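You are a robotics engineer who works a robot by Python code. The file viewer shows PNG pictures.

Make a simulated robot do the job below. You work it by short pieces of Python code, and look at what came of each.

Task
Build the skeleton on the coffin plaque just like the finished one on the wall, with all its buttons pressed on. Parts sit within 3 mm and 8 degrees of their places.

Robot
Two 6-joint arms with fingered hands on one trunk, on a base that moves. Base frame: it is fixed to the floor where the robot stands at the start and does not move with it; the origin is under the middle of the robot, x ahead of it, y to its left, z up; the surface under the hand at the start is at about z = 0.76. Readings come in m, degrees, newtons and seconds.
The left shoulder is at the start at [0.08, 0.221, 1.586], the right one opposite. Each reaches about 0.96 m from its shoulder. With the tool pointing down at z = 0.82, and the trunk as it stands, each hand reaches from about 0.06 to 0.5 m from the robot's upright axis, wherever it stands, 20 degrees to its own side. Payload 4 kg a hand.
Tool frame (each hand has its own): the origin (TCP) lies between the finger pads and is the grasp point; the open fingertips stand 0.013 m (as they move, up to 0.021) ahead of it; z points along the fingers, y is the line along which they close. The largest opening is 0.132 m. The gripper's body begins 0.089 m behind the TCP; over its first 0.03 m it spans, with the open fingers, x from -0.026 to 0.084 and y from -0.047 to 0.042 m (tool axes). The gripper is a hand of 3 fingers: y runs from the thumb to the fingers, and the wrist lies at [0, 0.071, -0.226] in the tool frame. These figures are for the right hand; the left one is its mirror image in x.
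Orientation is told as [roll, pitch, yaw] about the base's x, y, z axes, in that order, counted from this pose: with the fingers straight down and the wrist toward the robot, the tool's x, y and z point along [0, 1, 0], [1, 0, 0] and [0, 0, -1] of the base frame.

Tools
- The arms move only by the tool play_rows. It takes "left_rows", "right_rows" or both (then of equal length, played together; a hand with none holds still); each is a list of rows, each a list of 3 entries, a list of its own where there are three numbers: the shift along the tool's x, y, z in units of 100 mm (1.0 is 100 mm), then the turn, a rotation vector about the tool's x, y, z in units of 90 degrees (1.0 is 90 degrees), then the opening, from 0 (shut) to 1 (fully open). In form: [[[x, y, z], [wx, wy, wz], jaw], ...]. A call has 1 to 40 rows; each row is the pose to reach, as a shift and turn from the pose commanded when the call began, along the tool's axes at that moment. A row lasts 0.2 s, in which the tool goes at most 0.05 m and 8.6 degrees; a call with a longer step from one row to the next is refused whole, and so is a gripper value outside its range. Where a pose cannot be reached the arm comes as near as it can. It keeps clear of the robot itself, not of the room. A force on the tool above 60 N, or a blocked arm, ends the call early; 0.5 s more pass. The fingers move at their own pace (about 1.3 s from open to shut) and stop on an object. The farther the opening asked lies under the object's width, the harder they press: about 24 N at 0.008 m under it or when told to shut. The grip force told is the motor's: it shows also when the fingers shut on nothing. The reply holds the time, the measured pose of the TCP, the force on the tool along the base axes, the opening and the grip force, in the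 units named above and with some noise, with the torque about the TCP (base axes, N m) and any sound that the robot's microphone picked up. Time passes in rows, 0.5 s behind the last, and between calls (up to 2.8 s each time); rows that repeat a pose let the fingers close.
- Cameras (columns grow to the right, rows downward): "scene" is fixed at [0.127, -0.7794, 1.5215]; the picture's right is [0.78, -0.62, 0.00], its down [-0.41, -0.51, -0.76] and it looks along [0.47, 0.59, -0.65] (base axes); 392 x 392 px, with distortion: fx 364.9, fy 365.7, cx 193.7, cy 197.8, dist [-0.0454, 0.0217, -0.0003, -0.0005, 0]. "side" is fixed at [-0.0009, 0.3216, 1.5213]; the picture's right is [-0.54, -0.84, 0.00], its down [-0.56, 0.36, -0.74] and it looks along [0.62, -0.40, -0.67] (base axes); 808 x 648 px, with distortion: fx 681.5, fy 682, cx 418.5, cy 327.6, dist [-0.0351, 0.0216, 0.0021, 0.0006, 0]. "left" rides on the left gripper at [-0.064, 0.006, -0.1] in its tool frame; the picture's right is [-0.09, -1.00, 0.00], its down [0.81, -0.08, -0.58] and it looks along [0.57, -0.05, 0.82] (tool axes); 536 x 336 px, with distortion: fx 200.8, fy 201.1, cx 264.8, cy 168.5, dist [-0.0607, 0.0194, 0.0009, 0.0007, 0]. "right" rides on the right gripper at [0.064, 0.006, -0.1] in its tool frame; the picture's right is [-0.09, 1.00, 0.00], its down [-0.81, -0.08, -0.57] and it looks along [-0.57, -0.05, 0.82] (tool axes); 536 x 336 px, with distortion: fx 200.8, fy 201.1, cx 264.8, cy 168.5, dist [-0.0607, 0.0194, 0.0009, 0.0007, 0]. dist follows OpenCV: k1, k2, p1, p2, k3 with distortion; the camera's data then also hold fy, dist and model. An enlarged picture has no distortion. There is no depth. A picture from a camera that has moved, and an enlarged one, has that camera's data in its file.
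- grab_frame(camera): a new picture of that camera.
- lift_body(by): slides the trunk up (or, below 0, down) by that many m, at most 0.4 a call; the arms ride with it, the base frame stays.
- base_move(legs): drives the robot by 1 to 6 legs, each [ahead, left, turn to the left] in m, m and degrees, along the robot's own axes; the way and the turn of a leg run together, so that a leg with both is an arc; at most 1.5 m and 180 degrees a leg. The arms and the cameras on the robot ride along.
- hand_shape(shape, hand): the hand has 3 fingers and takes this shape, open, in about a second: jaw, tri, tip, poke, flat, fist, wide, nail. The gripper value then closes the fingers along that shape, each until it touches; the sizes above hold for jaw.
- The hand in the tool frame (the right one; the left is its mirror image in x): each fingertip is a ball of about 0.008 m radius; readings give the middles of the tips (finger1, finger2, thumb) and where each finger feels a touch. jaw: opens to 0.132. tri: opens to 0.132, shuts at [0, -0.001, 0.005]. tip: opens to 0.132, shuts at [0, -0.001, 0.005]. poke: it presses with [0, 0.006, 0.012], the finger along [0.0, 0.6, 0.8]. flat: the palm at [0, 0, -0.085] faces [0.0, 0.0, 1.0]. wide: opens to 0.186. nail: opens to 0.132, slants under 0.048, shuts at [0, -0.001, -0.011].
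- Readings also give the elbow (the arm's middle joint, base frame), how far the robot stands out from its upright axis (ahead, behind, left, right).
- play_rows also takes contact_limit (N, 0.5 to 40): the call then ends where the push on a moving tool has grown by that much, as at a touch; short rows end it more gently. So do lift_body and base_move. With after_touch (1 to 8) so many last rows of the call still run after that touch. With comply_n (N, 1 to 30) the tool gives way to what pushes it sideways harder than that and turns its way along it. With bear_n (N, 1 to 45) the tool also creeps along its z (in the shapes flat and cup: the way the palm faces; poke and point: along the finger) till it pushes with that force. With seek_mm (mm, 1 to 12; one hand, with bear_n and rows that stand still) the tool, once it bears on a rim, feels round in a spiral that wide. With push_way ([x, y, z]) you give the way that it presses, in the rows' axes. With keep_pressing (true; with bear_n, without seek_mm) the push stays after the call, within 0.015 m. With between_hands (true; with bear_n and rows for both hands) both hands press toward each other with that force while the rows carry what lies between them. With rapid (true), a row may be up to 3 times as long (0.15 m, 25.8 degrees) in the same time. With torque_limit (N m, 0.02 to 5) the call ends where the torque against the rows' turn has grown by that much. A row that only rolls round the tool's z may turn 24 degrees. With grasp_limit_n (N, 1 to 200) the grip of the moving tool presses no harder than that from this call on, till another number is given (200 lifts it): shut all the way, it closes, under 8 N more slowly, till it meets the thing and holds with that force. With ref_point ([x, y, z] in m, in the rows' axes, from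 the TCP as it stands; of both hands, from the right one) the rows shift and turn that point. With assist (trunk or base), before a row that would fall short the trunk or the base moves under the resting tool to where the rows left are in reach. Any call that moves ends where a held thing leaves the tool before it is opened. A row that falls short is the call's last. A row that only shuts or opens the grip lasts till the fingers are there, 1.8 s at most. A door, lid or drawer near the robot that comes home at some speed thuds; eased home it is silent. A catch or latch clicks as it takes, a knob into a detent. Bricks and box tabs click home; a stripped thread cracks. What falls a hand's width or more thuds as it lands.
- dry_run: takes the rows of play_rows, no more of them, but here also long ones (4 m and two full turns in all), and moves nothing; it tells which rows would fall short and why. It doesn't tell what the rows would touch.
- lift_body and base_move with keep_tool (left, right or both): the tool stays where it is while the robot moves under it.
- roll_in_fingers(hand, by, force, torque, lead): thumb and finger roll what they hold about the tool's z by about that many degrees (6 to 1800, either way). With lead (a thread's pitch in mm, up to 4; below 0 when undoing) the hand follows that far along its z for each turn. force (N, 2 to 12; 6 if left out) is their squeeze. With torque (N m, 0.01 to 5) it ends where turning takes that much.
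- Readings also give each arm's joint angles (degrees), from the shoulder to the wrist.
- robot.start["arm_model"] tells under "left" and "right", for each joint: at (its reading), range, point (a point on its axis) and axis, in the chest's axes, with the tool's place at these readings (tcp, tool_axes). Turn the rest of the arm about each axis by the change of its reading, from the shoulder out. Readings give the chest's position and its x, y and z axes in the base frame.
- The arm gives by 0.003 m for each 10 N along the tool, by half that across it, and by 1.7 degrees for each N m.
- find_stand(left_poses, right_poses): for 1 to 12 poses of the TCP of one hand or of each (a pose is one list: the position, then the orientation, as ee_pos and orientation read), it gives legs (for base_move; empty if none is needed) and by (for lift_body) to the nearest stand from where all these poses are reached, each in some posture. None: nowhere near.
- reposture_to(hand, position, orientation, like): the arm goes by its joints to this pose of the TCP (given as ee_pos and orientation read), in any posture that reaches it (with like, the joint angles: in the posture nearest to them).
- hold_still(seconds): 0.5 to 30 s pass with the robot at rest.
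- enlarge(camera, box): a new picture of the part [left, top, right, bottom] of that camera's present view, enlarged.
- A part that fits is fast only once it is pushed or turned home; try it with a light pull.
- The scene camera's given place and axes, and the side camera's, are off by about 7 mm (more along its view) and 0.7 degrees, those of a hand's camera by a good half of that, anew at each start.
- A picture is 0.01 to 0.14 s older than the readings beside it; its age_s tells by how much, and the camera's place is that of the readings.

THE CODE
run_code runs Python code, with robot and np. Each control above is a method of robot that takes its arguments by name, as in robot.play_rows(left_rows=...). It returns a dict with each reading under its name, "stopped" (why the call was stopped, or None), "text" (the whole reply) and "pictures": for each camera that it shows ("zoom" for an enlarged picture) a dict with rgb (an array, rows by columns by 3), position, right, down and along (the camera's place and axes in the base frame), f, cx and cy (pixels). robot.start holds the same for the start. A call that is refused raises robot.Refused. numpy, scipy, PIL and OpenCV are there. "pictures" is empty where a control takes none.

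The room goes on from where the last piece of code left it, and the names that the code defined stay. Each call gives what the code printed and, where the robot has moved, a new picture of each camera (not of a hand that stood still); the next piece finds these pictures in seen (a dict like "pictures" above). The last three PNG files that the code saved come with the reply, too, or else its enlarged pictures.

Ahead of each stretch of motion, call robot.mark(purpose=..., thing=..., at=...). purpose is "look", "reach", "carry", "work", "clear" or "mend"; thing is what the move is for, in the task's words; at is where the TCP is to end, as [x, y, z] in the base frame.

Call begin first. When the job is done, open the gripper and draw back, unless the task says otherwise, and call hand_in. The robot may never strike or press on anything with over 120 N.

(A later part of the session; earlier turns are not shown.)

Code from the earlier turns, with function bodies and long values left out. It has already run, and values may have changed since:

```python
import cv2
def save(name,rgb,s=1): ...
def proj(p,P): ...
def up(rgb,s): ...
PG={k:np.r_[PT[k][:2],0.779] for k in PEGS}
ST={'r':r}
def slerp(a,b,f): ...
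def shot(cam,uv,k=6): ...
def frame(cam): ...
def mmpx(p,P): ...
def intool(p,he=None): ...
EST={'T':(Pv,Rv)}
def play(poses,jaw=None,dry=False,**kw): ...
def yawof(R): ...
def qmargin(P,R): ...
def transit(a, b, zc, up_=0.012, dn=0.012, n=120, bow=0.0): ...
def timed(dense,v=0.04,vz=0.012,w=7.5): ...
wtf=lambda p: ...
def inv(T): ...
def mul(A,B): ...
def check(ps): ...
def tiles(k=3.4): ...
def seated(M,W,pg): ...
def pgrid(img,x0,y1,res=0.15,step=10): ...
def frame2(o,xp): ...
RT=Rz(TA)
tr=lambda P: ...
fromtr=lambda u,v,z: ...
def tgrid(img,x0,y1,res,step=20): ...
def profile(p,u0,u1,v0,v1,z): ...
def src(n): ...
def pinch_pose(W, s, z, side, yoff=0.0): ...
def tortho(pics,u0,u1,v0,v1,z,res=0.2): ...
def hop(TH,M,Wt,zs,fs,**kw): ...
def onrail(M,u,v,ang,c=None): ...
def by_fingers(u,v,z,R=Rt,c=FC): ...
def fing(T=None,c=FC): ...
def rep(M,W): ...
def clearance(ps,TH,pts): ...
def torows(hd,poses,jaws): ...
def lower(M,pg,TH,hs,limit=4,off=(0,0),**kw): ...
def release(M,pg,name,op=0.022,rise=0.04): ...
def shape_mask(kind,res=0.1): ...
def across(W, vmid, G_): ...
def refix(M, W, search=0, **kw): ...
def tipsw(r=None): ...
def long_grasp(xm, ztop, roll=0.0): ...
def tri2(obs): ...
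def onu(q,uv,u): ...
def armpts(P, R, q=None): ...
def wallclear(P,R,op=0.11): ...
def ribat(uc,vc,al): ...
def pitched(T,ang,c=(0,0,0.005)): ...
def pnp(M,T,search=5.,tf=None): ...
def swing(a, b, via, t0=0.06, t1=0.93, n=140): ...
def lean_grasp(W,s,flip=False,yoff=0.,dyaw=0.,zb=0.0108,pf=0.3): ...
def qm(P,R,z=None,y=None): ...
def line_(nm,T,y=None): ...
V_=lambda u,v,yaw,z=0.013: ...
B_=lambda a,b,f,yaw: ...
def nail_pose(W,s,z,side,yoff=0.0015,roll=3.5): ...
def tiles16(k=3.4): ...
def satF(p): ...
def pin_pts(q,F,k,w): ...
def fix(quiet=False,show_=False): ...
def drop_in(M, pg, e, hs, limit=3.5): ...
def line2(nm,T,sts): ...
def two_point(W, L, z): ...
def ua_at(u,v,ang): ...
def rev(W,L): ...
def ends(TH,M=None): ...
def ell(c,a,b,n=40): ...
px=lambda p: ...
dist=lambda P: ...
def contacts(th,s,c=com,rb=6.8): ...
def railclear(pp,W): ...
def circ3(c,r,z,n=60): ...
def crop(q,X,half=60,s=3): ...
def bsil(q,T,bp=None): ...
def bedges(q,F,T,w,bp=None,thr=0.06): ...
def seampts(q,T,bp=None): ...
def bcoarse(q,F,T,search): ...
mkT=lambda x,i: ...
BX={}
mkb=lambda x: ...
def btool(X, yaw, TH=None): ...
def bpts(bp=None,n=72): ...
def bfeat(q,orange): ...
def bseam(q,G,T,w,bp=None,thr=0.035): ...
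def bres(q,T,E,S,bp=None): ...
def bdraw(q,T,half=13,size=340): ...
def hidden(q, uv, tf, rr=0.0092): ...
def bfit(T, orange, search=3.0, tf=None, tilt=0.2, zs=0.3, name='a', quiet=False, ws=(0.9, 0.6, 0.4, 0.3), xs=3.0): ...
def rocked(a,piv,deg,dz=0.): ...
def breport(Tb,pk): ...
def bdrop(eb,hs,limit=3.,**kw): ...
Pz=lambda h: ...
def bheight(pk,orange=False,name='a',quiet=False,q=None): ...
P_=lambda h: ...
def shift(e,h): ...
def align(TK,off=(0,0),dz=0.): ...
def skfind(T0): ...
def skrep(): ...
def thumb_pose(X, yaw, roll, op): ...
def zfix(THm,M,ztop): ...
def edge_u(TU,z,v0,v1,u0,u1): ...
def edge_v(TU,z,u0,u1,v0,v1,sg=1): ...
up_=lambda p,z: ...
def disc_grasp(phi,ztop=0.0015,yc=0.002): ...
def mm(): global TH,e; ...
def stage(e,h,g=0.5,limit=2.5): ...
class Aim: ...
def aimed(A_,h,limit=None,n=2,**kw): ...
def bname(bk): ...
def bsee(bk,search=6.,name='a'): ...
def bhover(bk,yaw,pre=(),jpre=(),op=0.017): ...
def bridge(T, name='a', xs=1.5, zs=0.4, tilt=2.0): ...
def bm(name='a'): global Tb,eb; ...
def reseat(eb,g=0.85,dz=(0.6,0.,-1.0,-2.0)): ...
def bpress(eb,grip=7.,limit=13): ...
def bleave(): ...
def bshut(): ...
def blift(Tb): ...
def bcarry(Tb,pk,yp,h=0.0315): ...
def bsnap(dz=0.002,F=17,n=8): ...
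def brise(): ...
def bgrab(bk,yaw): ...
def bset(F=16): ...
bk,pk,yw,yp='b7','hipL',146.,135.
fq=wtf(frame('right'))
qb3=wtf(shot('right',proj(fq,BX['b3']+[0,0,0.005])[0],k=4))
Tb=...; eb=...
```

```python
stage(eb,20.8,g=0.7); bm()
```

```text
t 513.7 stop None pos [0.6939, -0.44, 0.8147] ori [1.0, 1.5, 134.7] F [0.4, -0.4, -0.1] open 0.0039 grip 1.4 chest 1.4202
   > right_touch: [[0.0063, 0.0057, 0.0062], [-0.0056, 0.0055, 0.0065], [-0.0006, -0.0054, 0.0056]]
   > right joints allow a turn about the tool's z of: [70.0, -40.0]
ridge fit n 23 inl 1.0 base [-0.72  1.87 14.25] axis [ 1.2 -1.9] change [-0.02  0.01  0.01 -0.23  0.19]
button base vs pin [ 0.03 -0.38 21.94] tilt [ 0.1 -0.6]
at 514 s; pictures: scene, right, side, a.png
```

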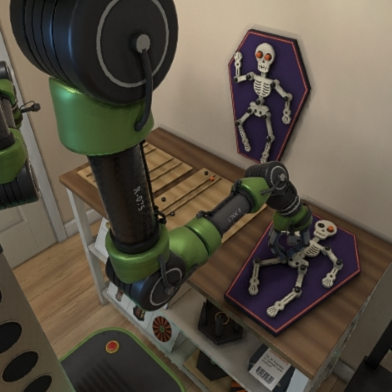

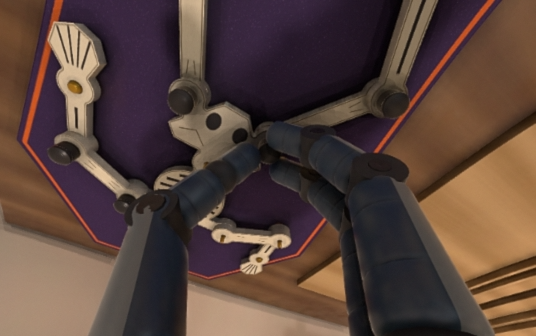

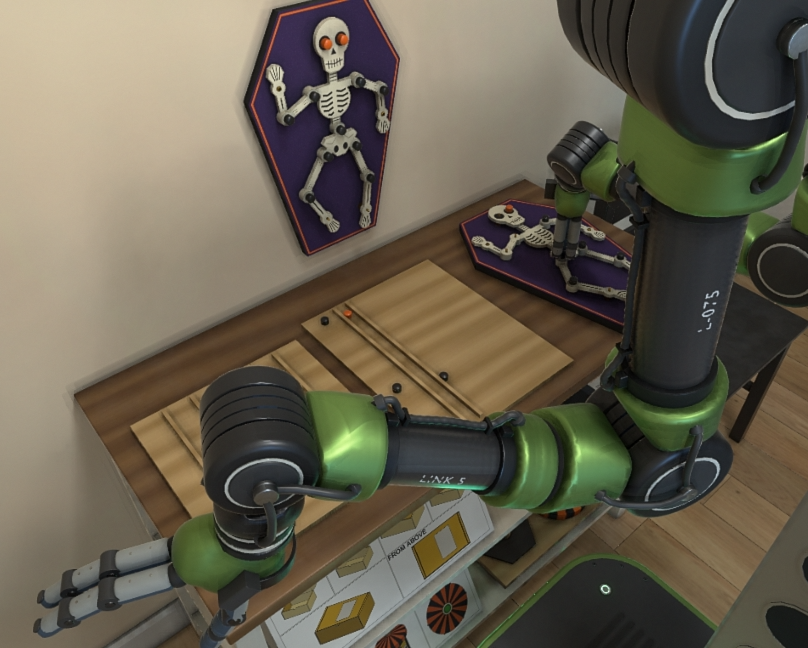

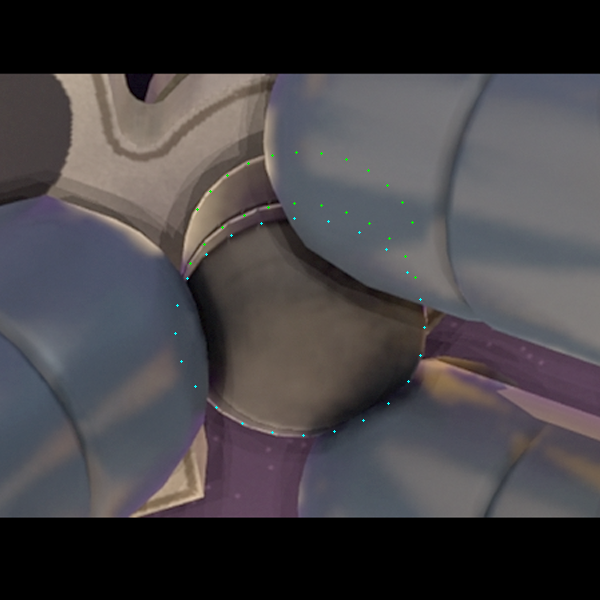

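```python
def bset(F=16,low=0.):
    a=EST['T']; R=btool(PG[pk],yawof(a[1]))[1]; P=np.r_[(PG[pk]-R@[0,0.003,0.018])[:2],PG[pk][2]+0.040]+[-0.0006,0,0]
    robot.mark(purpose='work',thing=bname(bk),at=[P[0],P[1],0.814])
    if low>0.4: a=(a[0]-[0,0,low/1000],a[1]); play([a])
    play([(a[0]+[0,0,0.0004],a[1]),slerp(a,(P,R),0.6),(P,R)],jaw=[0.010]*3,grasp_limit_n=200); fix(quiet=True); h=bheight(pk,bk[0]=='o',name='c')[0]; print('hand off',np.round((EST['T'][0]-P)*1000,2))
    if h>21.5: return False
    r=play([((P+np.r_[EST['T'][0][:2],P[2]])/2*[1,1,0]+[0,0,EST['T'][0][2]],EST['T'][1])]*8,jaw=[0]*8,bear_n=F); return 'snap' in r['text']
sn=bset(low=1.5); print(sn)
```

```text
t 514.0 stop None pos [0.6938, -0.4399, 0.8142] ori [1.0, 1.5, 134.7] F [-0.3, 0.4, 0.6] open 0.0039 grip 1.1 chest 1.4202
   > right_touch: [[0.0066, 0.006, 0.0059], [-0.0059, 0.0066, 0.0067], [0.0001, -0.0045, 0.0062]]
   > right joints allow a turn about the tool's z of: [70.0, -40.0]
t 515.6 stop None pos [0.696, -0.441, 0.8184] ori [0.2, -2.0, 134.8] F [-0.8, 0.6, -0.2] open 0.0084 grip 0.1 chest 1.4202
   > right joints allow a turn about the tool's z of: [70.0, -30.0]
hipL button base height 17.1 side 0.2 score 0.185
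hand off [ 0.78 -0.19 -0.17]
t 518.1 stop None pos [0.6976, -0.4427, 0.8132] ori [0.1, -1.8, 134.8] F [2.9, -4.6, 12.6] open 0.0001 grip 23.7 chest 1.4206
   > left_mean force: [-0.08, 0.08, -0.13]
   > right_mean force: [0.27, -2.63, 13.3]
   > right_touch: [-, -, [0.0001, 0.0001, 0.0056]]
   > right joints allow a turn about the tool's z of: [70.0, -30.0]
   > heard: snap
True
at 518 s; pictures: scene, right, side, c.png
```

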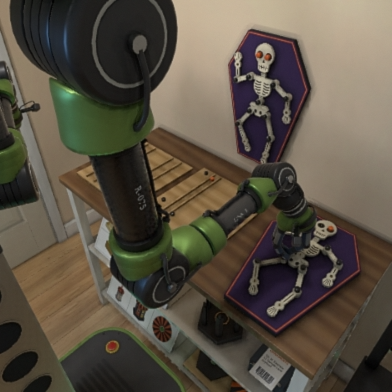

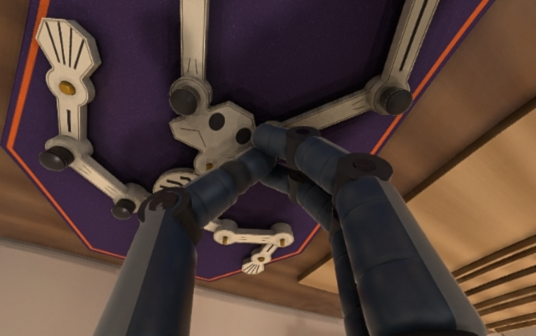

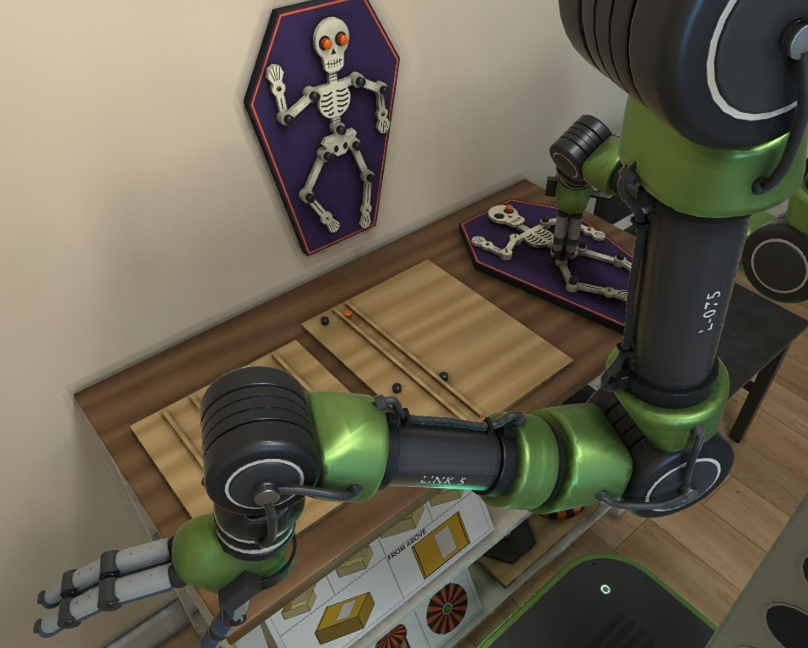

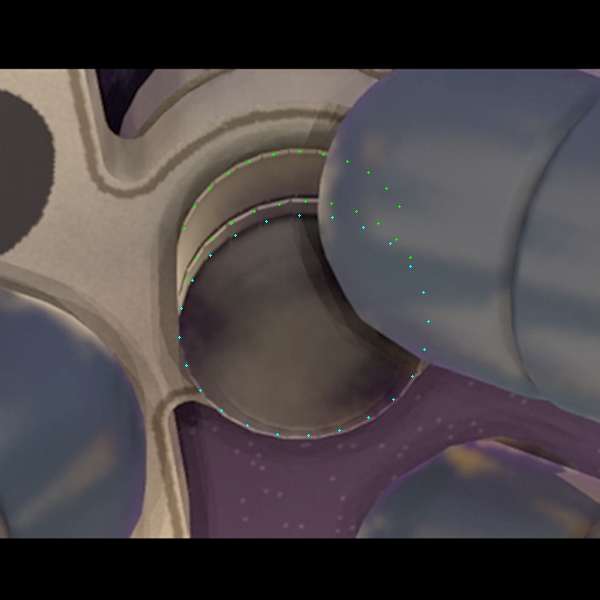

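```python
brise()
bk,pk,yw,yp='b6','sp',160.,132.
Tb=bhover(bk,yw)
```

```text
t 519.3 stop None pos [0.696, -0.4422, 0.835] ori [0.2, -2.1, 134.9] F [-0.5, 0.1, -0.4] open 0.0175 grip 0.1 chest 1.421
   > right joints allow a turn about the tool's z of: [60.0, -30.0]
fix: lines [0, 1, 3] pegs ['elL', 'shL', 'sp'] parts ['faL', 'faR', 'pel', 'rib', 'shL', 'sk', 'thL', 'thR', 'uaL', 'uaR'] med 0.22 sd [0.05 0.06 0.03] pose [ 0.6936 -0.4418  0.8345] [  0.16  -2.   134.52] vs est [-0.49  0.36  0.08]
reading-true [ 2.4 -0.4  0.5]
hipL button base height 18.45 side -0.0 score 0.24
rows 13 margin 29.6 end 34.0 max tilt 2.0 | every row is in reach
t 522.3 stop None pos [0.5979, -0.033, 0.8017] ori [-0.1, -1.8, 160.3] F [0.1, -0.1, -0.2] open 0.0169 grip 0.1 chest 1.4199
   > right joints allow a turn about the tool's z of: [90.0, -60.0]
button: score 0 edge 72 seam 60 inl 0.98 base [-1.33 -1.65 33.16] axis [-0.1  1.9] sd [0.06 0.14 0.32 0.18 0.19]
hand is off by [-2.61 -0.04  1.45]
at 522 s; pictures: scene, right, side, c.png, a.png
```

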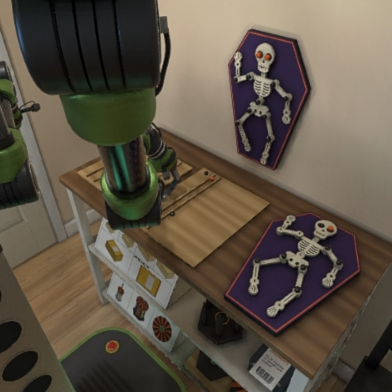

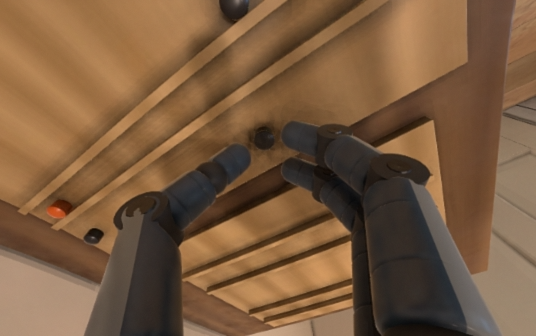

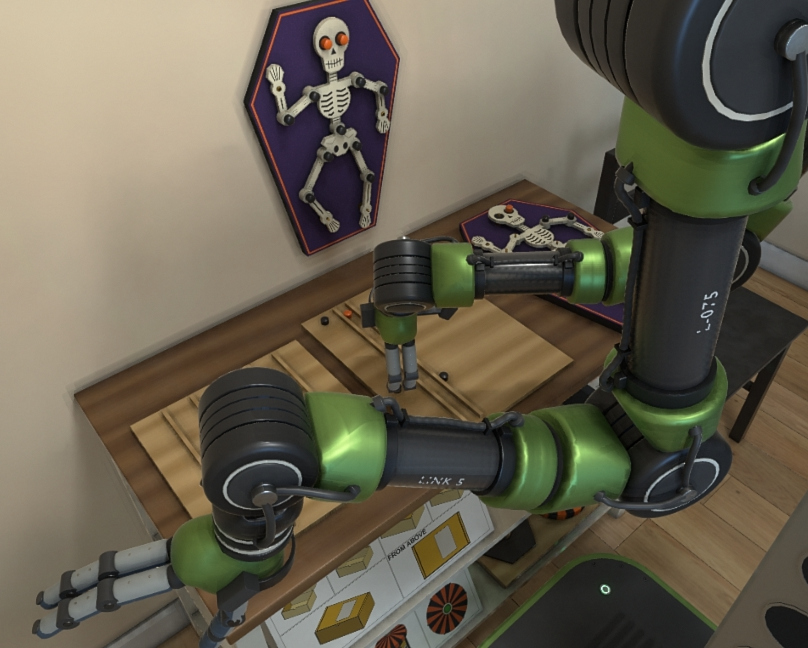

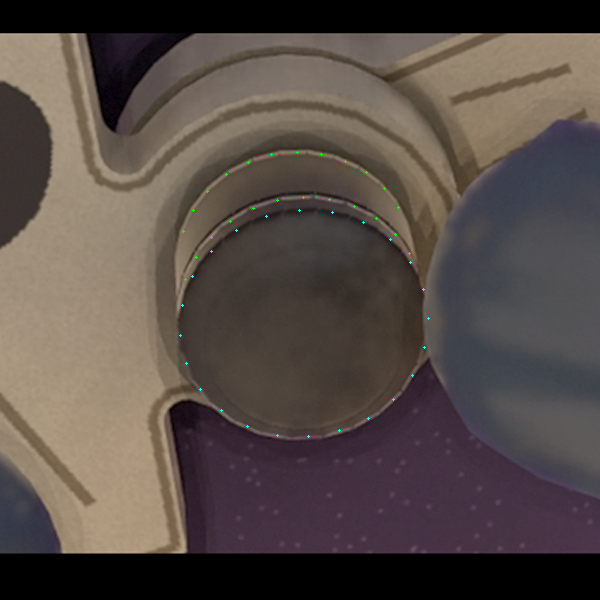

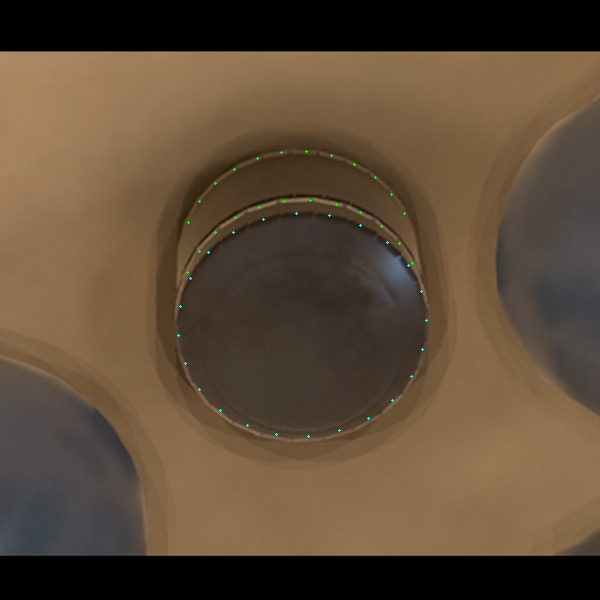

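```python
fq=wtf(frame('right')); qo2=wtf(shot('right',proj(fq,(BX['o2']+BX['b9'])/2+[0,0,0.005])[0],k=4)); save('c',up(qo2['rgb'],2))
EST['T']=(EST['T'][0]+[0.0005,0,0],EST['T'][1])
Tb=bgrab(bk,yw)
if Tb is not None:
    Tb,ok=blift(Tb); print(ok)
    if ok: Tb,eb=bcarry(Tb,pk,yp,h=0.0305)
```

```text
t 524.1 stop stopped in row 6 (right hand): the force on the tool changed by as much as was asked; the commanded pose now lies on the row's line, as far along as the tool got pos [0.5991, -0.0313, 0.7842] ori [-0.1, -1.8, 160.3] F [-1.3, -0.6, 3.2] open 0.0129 grip 0.1 chest 1.4199
   > right_touch: [-, -, [0.0006, -0.0155, 0.0149]]
   > right joints allow a turn about the tool's z of: [280.0, -60.0]
   > stopped in row 6 (right hand): the force on the tool changed by as much as was asked; the commanded pose now lies on the row's line, as far along as the tool got
t 525.2 stop None pos [0.5987, -0.0316, 0.7843] ori [-0.2, -1.8, 160.3] F [0.1, 0.6, 2.2] open 0.0043 grip 1.8 chest 1.4199
   > left_mean force: [-0.19, 0.04, -0.04]
   > right_mean force: [0.99, -0.11, 2.63]
   > right_touch: [[0.0045, 0.0058, 0.0064], [-0.007, 0.0072, 0.0054], [0.0008, -0.0091, 0.0104]]
   > right joints allow a turn about the tool's z of: [280.0, -60.0]
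button: score 0 edge 34 seam 23 inl 0.91 base [-1.15  1.9  14.8 ] axis [-0.8  1. ] sd [0.28 0.05 0.48 1.18 0.75]
balls in part [[13.5, -6.3, 9.3], [-11.0, -9.7, 10.0], [1.7, 14.1, 10.6]]
t 526.2 stop None pos [0.5991, -0.0311, 0.7917] ori [-0.2, -1.8, 160.3] F [0.1, 0.3, 0.4] open 0.0042 grip 1.3 chest 1.4199
   > right_touch: [[0.005, 0.0069, 0.0055], [-0.006, 0.0074, 0.0067], [0.0008, -0.0038, 0.0057]]
   > right joints allow a turn about the tool's z of: [280.0, -60.0]
button: score 0 edge 36 seam 23 inl 0.95 base [-1.03  1.8  14.67] axis [-1.   1.6] sd [0.27 0.06 0.46 1.41 0.85]
balls in part [[13.4, -6.3, 9.2], [-11.1, -9.7, 10.0], [1.6, 14.1, 10.4]]
True
rows 16 margin 29.7 end 43.6 max tilt 1.9 | every row is in reach
t 529.8 stop None pos [0.7351, -0.4642, 0.8253] ori [-0.7, -1.7, 132.1] F [0.2, -0.4, 0.2] open 0.0042 grip 1.3 chest 1.4206
   > right_touch: [[0.0047, 0.0049, 0.0059], [-0.0058, 0.0064, 0.0065], [0.0004, -0.004, 0.0053]]
   > right joints allow a turn about the tool's z of: [70.0, -30.0]
fix: lines [0, 1, 3] pegs ['eyeL', 'shL'] parts ['faL', 'faR', 'pel', 'rib', 'shL', 'sk', 'thL', 'thR', 'uaL', 'uaR'] med 0.17 sd [0.06 0.06 0.03] pose [ 0.7323 -0.4647  0.8243] [ -0.85  -1.52 131.81] vs est [ 0.98 -1.05  1.3 ]
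ridge fit n 18 inl 0.94 base [-0.77  1.53 14.64] axis [-2.5  2.9] change [ 0.1   0.13  0.01  1.35 -1.52]
button base vs pin [ 0.96 -1.46 31.81] tilt [0.3 2.1]
at 530 s; pictures: scene, right, side, c.png, b.png, a.png
```

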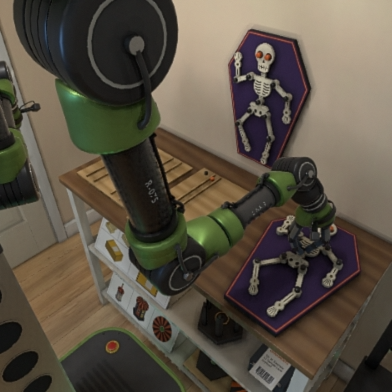

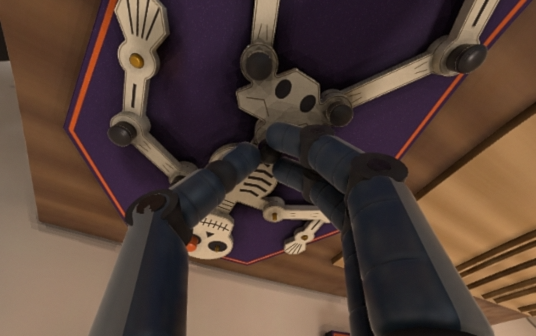

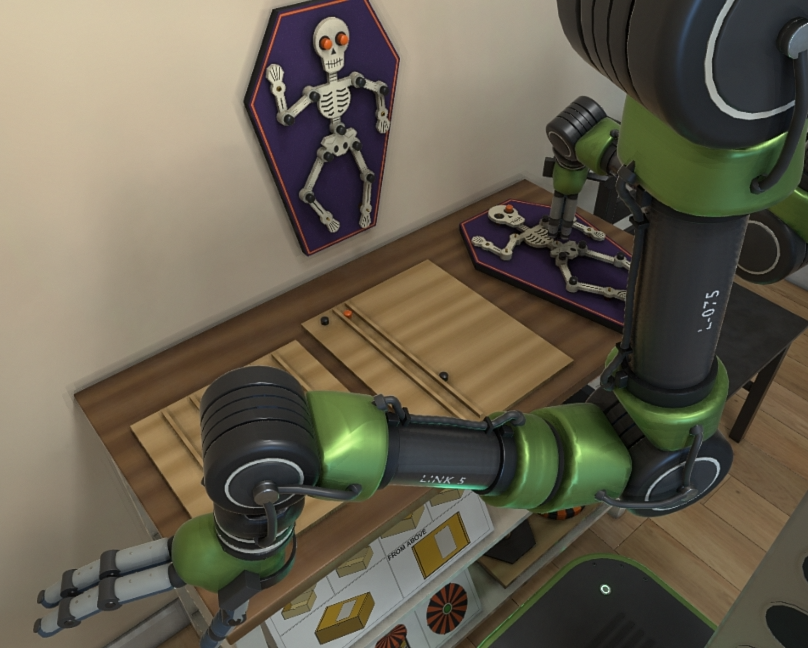

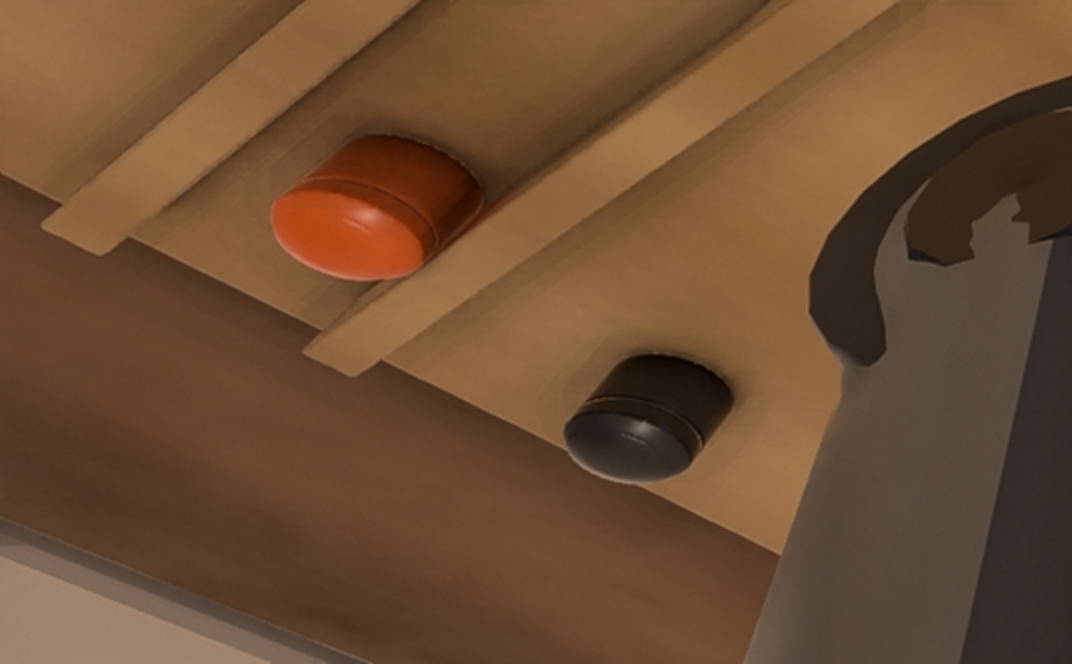

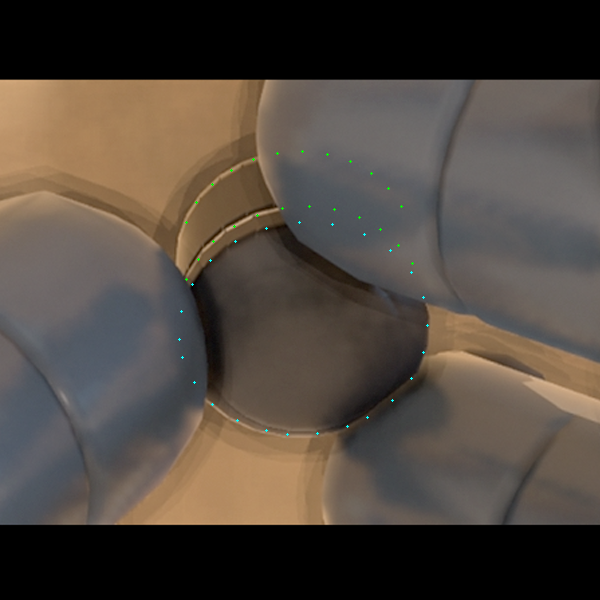

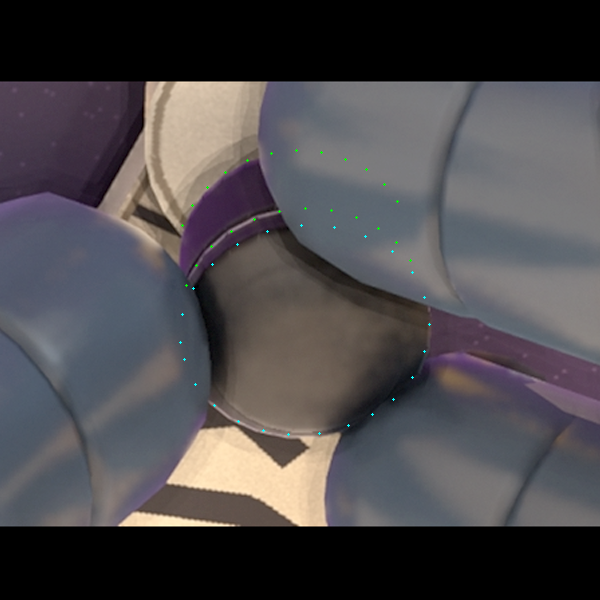

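```python
stage(eb,25.2,g=0.5); bm()
```

```text
t 530.9 stop None pos [0.734, -0.464, 0.8172] ori [-0.7, -1.6, 132.0] F [0.4, -0.1, -0.5] open 0.0042 grip 1.7 chest 1.4206
   > right_touch: [[0.0057, 0.0046, 0.0054], [-0.0062, 0.0071, 0.0066], [-0.001, -0.0039, 0.0065]]
   > right joints allow a turn about the tool's z of: [70.0, -30.0]
ridge fit n 23 inl 1.0 base [-0.97  1.7  14.66] axis [-1.4  1.8] change [-0.09 -0.05 -0.   -1.15  1.07]
button base vs pin [ 0.6  -0.52 24.67] tilt [0.2 0.7]
at 531 s; pictures: scene, right, side, a.png
```

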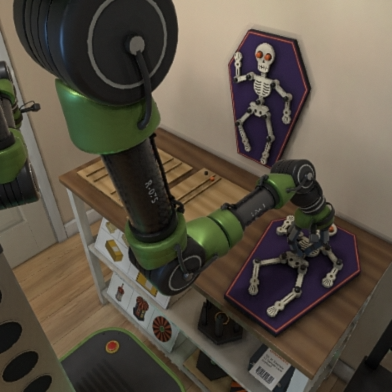

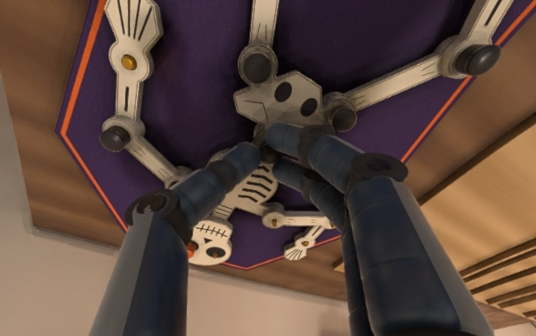

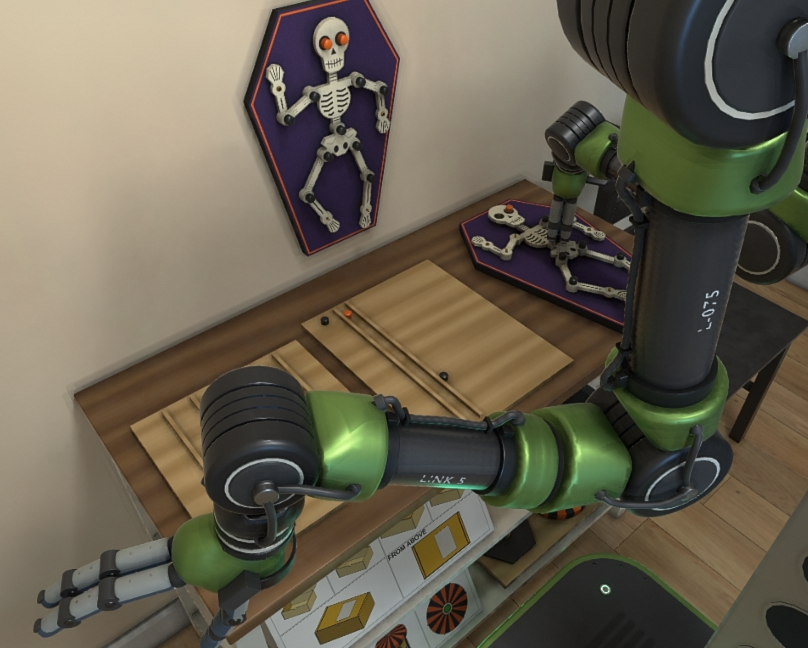

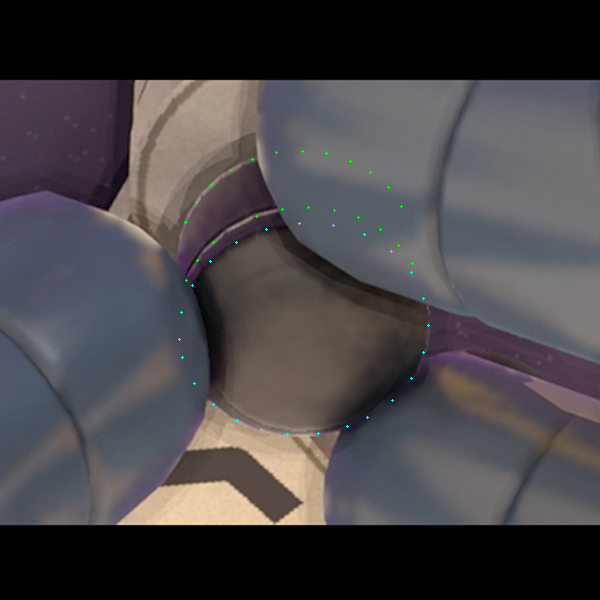

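```python
stage(eb,20.2,g=0.6); bm()
if eb[2]<21.8 and np.linalg.norm(eb[:2])<1.4: sn=bset(); print(sn)
```

```text
t 531.9 stop None pos [0.7337, -0.4639, 0.8129] ori [-0.7, -1.6, 132.0] F [0.4, -0.3, -0.2] open 0.0042 grip 1.2 chest 1.4206
   > right_touch: [[0.0053, 0.0063, 0.006], [-0.0063, 0.0067, 0.0059], [0.0007, -0.0035, 0.007]]
   > right joints allow a turn about the tool's z of: [80.0, -30.0]
ridge fit n 21 inl 1.0 base [-1.32  2.04 14.68] axis [0.4 0.1] change [-0.16 -0.16 -0.01 -1.72  1.82]
button base vs pin [ 0.12 -0.3  20.54] tilt [ 0.  -1.8]
t 533.5 stop None pos [0.7335, -0.4647, 0.8175] ori [-0.1, -2.0, 132.2] F [-0.6, 0.1, 0.7] open 0.0096 grip 0.1 chest 1.4206
   > right joints allow a turn about the tool's z of: [70.0, -30.0]
sp button base height 17.75 side -0.4 score 0.212
hand off [-0.83  0.05 -0.53]
t 536.0 stop None pos [0.7349, -0.4654, 0.8137] ori [-0.2, -1.6, 132.2] F [-1.5, -2.0, 14.8] open 0.0 grip 19.2 chest 1.4199
   > left_mean force: [0.13, -0.11, 0.02]
   > right_mean force: [-1.98, -1.44, 14.13]
   > right_touch: [[0.0053, 0.0025, 0.0096], [-0.0055, 0.0018, 0.0081], [-0.0001, -0.0012, 0.0062]]
   > right joints allow a turn about the tool's z of: [80.0, -30.0]
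   > heard: snap
True
at 536 s; pictures: scene, right, side, a.png, c.png
```

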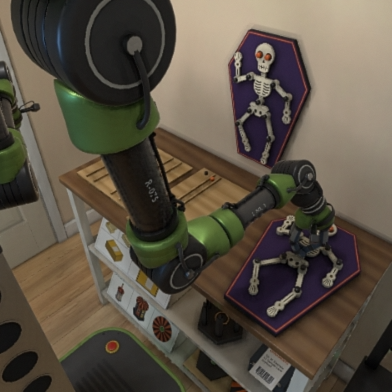

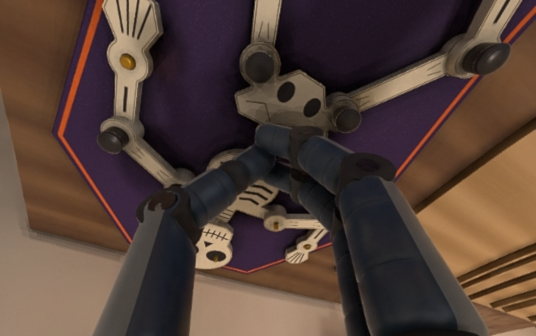

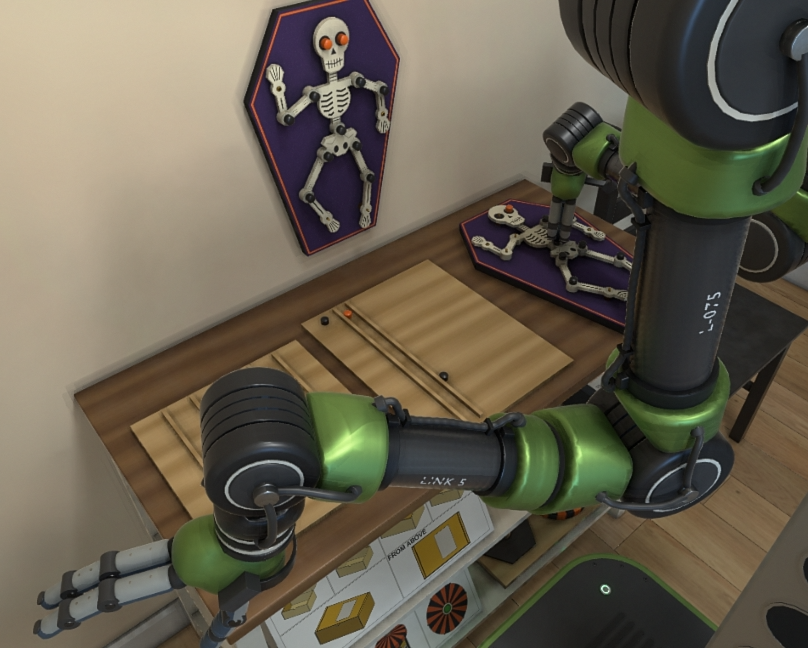

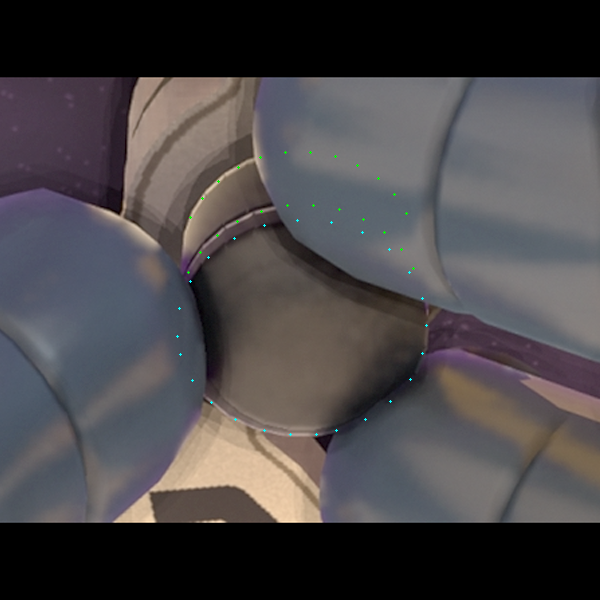

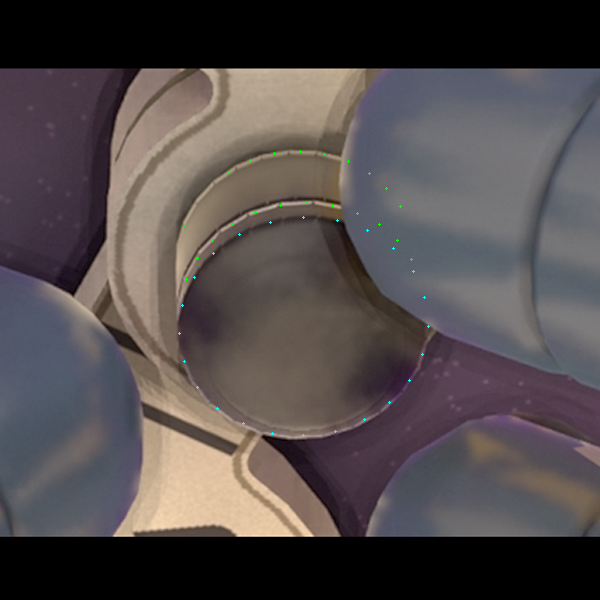

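```python
brise()
bk,pk,yw,yp='b3','shL',180.,135.
U_,V_=RT[:,0].copy(),RT[:,1].copy(); print(U_,V_,BX['b3'])
OPW=0.125
Xb=BX['b3']+V_*0.005+[0,0,0.017]
hov=thumb_pose(Xb+[0,0,0.014],yw,0,OPW); print(hov[0],qmargin(*hov),qmargin(*thumb_pose(Xb-V_*0.022,yw,0,OPW)))
ps=timed(transit(EST['T'],hov,0.834),v=0.046); check(ps)
print([np.round(tr(hov[0]+hov[1]@[x,0.072,0.005]),0) for x in (-.012,.012)])
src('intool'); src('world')
```

```text
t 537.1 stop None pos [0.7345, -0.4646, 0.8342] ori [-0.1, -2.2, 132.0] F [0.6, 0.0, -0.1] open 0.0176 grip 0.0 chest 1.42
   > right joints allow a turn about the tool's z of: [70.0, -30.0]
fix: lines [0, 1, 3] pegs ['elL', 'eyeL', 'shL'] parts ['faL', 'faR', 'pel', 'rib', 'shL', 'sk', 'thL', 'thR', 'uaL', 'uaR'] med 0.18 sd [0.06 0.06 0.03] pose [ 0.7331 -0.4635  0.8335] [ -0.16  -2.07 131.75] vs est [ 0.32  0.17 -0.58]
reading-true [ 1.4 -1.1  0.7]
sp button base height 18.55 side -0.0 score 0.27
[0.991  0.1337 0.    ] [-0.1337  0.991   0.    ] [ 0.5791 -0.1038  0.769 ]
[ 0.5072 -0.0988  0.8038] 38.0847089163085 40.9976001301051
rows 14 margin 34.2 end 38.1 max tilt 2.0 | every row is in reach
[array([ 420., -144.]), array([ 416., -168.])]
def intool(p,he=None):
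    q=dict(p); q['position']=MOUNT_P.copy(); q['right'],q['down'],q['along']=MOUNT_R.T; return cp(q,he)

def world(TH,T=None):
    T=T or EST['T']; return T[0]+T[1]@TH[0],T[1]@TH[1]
at 537 s; pictures: scene, right, side, c.png
```

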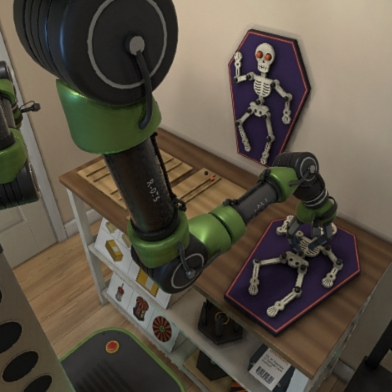

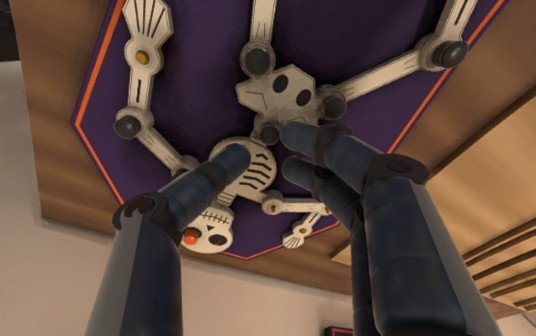

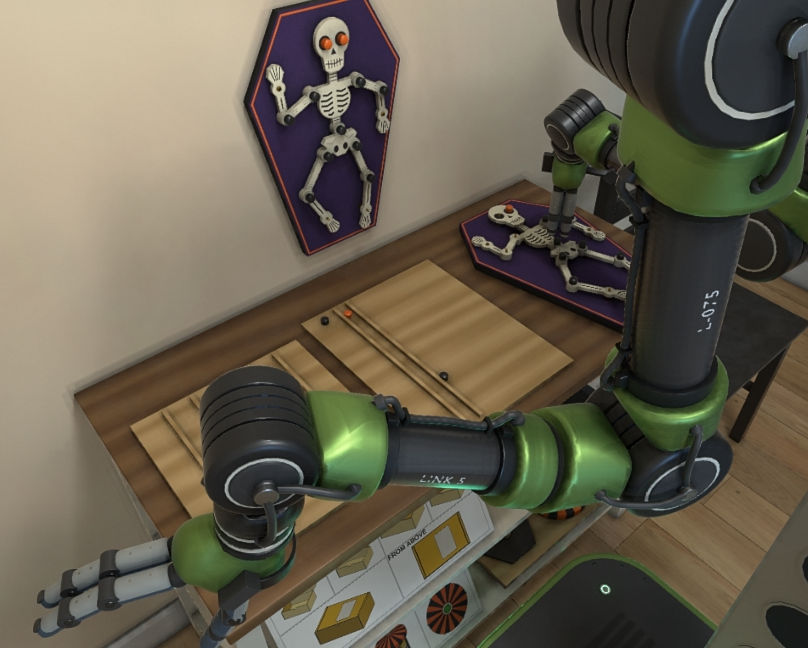

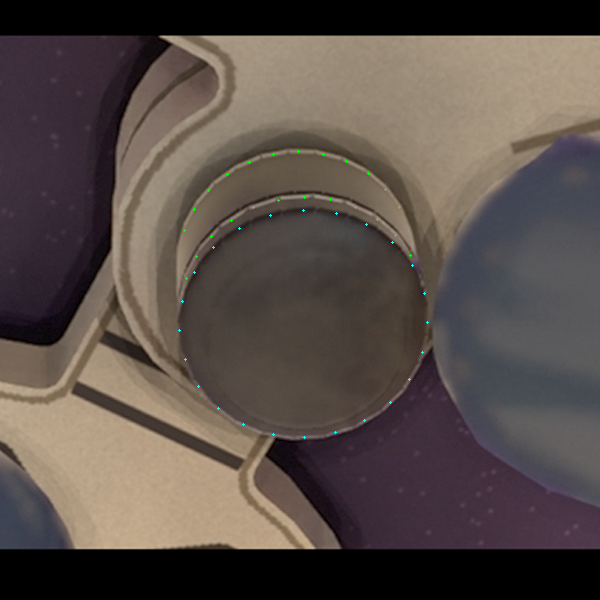

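```python
robot.mark(purpose='reach',thing='black button',at=(hov[0]-[0,0,0.014]).tolist())
play(ps,jaw=[0.017]*3+[OPW]*(len(ps)-3),grasp_limit_n=200); Tb=bsee(bk); print(ST['r']['right_fingertips'])
fq=intool(frame('right')); qq=intool(shot('right',proj(fq,np.array([0,-0.071,0.012]))[0],k=4)); img=up(qq['rgb'],2)
c=np.array(ST['r']['right_fingertips'][2]); u=proj(qq,c)[0]; rr=7.75/mmpx(qq,c); cv2.circle(img,tuple(((u+.5)*2).astype(int).tolist()),int(rr*2),(0,255,0),1); save('c',img)
```

```text
t 540.4 stop None pos [0.5055, -0.0999, 0.8048] ori [0.2, -0.5, -179.9] F [-0.2, -0.3, 0.7] open 0.1256 grip 0.0 chest 1.4203
   > right joints allow a turn about the tool's z of: [60.0, -50.0]
button: score 0 edge 67 seam 60 inl 0.94 base [  3.84 -73.84  34.22] axis [0.3 0.3] sd [0.22 0.16 0.37 0.19 0.18]
hand is off by [-1.87 -1.11 -0.58]
[[0.0122, 0.0701, 0.0044], [-0.0126, 0.0693, 0.0048], [0.0001, -0.0714, 0.0037]]
at 540 s; pictures: scene, right, side, a.png, c.png
```

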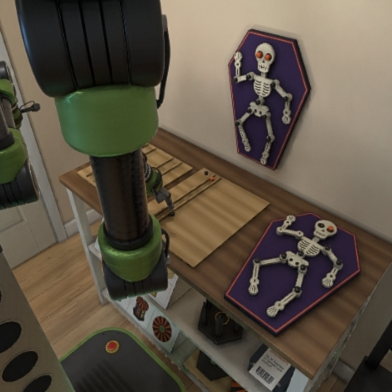

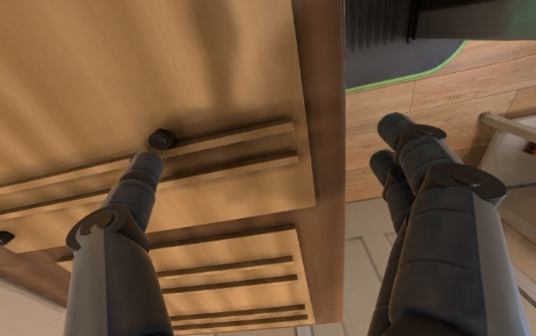

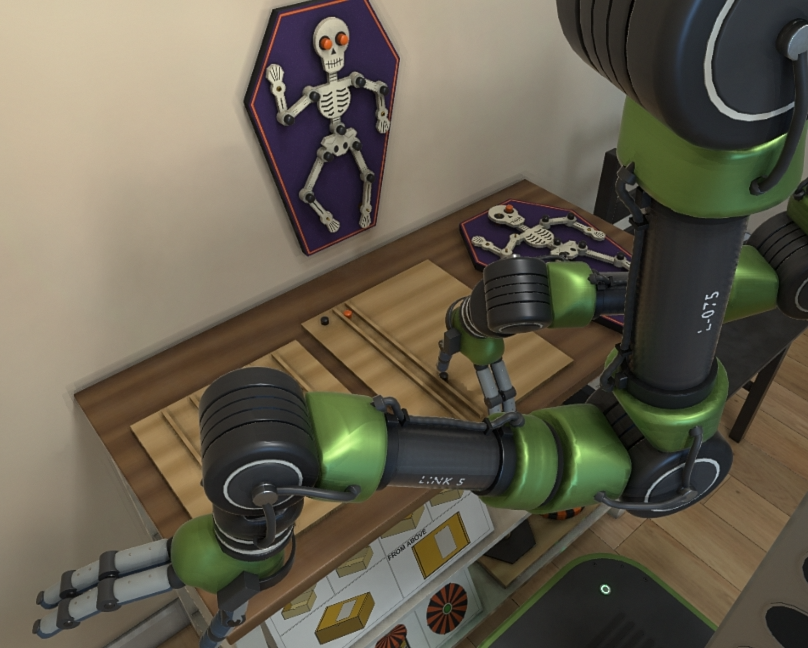

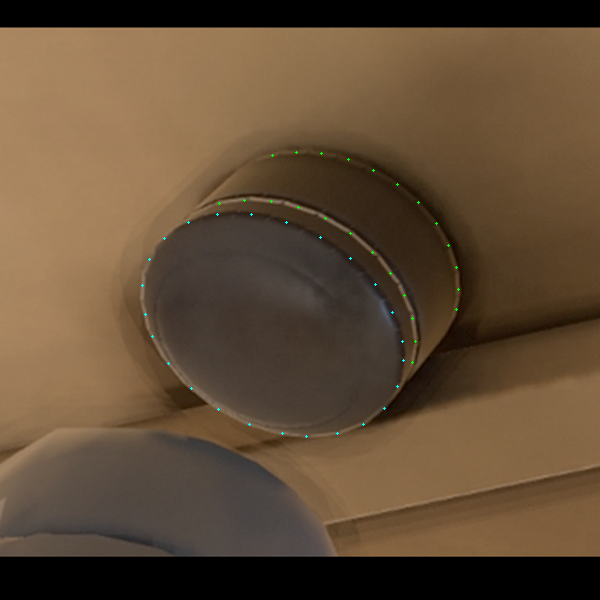

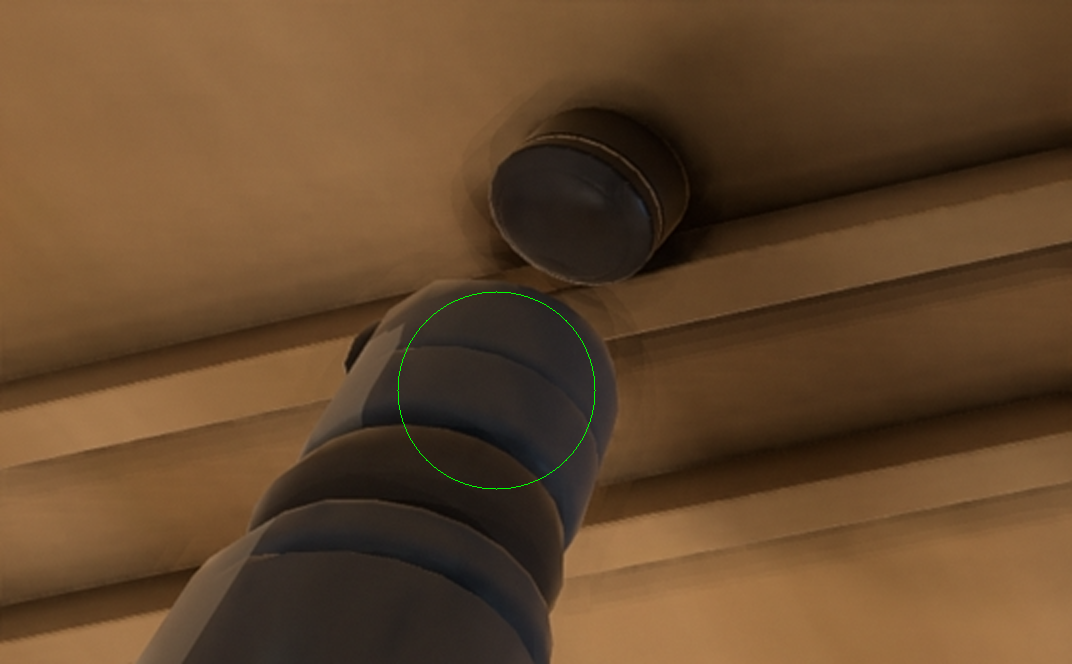

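```python
a=EST['T']; P=a[0]+a[1]@[-0.0006,-0.0009,0]
r=play([(P-[0,0,z],a[1]) for z in (0.005,0.010,0.0135,0.016,0.018)],contact_limit=1.5)
Tb=bfit(mul(inv(EST['T']),(BX[bk],np.eye(3))),False,search=0,zs=2.,name='a',ws=(1.4,0.9,0.6,0.4)); print(ST['r']['right_fingertips'])
```

```text
t 541.9 stop stopped in row 5 (right hand): the force on the tool changed by as much as was asked; the commanded pose now lies on the row's line, as far along as the tool got pos [0.508, -0.0995, 0.7928] ori [0.2, -0.3, -180.0] F [0.1, 0.4, 1.4] open 0.1244 grip 0.2 chest 1.4202
   > right_touch: [-, -, [0.0027, -0.0719, 0.012]]
   > right joints allow a turn about the tool's z of: [60.0, -50.0]
   > stopped in row 5 (right hand): the force on the tool changed by as much as was asked; the commanded pose now lies on the row's line, as far along as the tool got
button: score 0 edge 46 seam 59 inl 0.97 base [  3.53 -73.18  23.15] axis [0.2 0.3] sd [0.33 0.23 0.52 0.19 0.18]
[[0.0122, 0.0701, 0.0044], [-0.0126, 0.0693, 0.0048], [0.0001, -0.0714, 0.0037]]
at 542 s; pictures: scene, right, side, a.png
```

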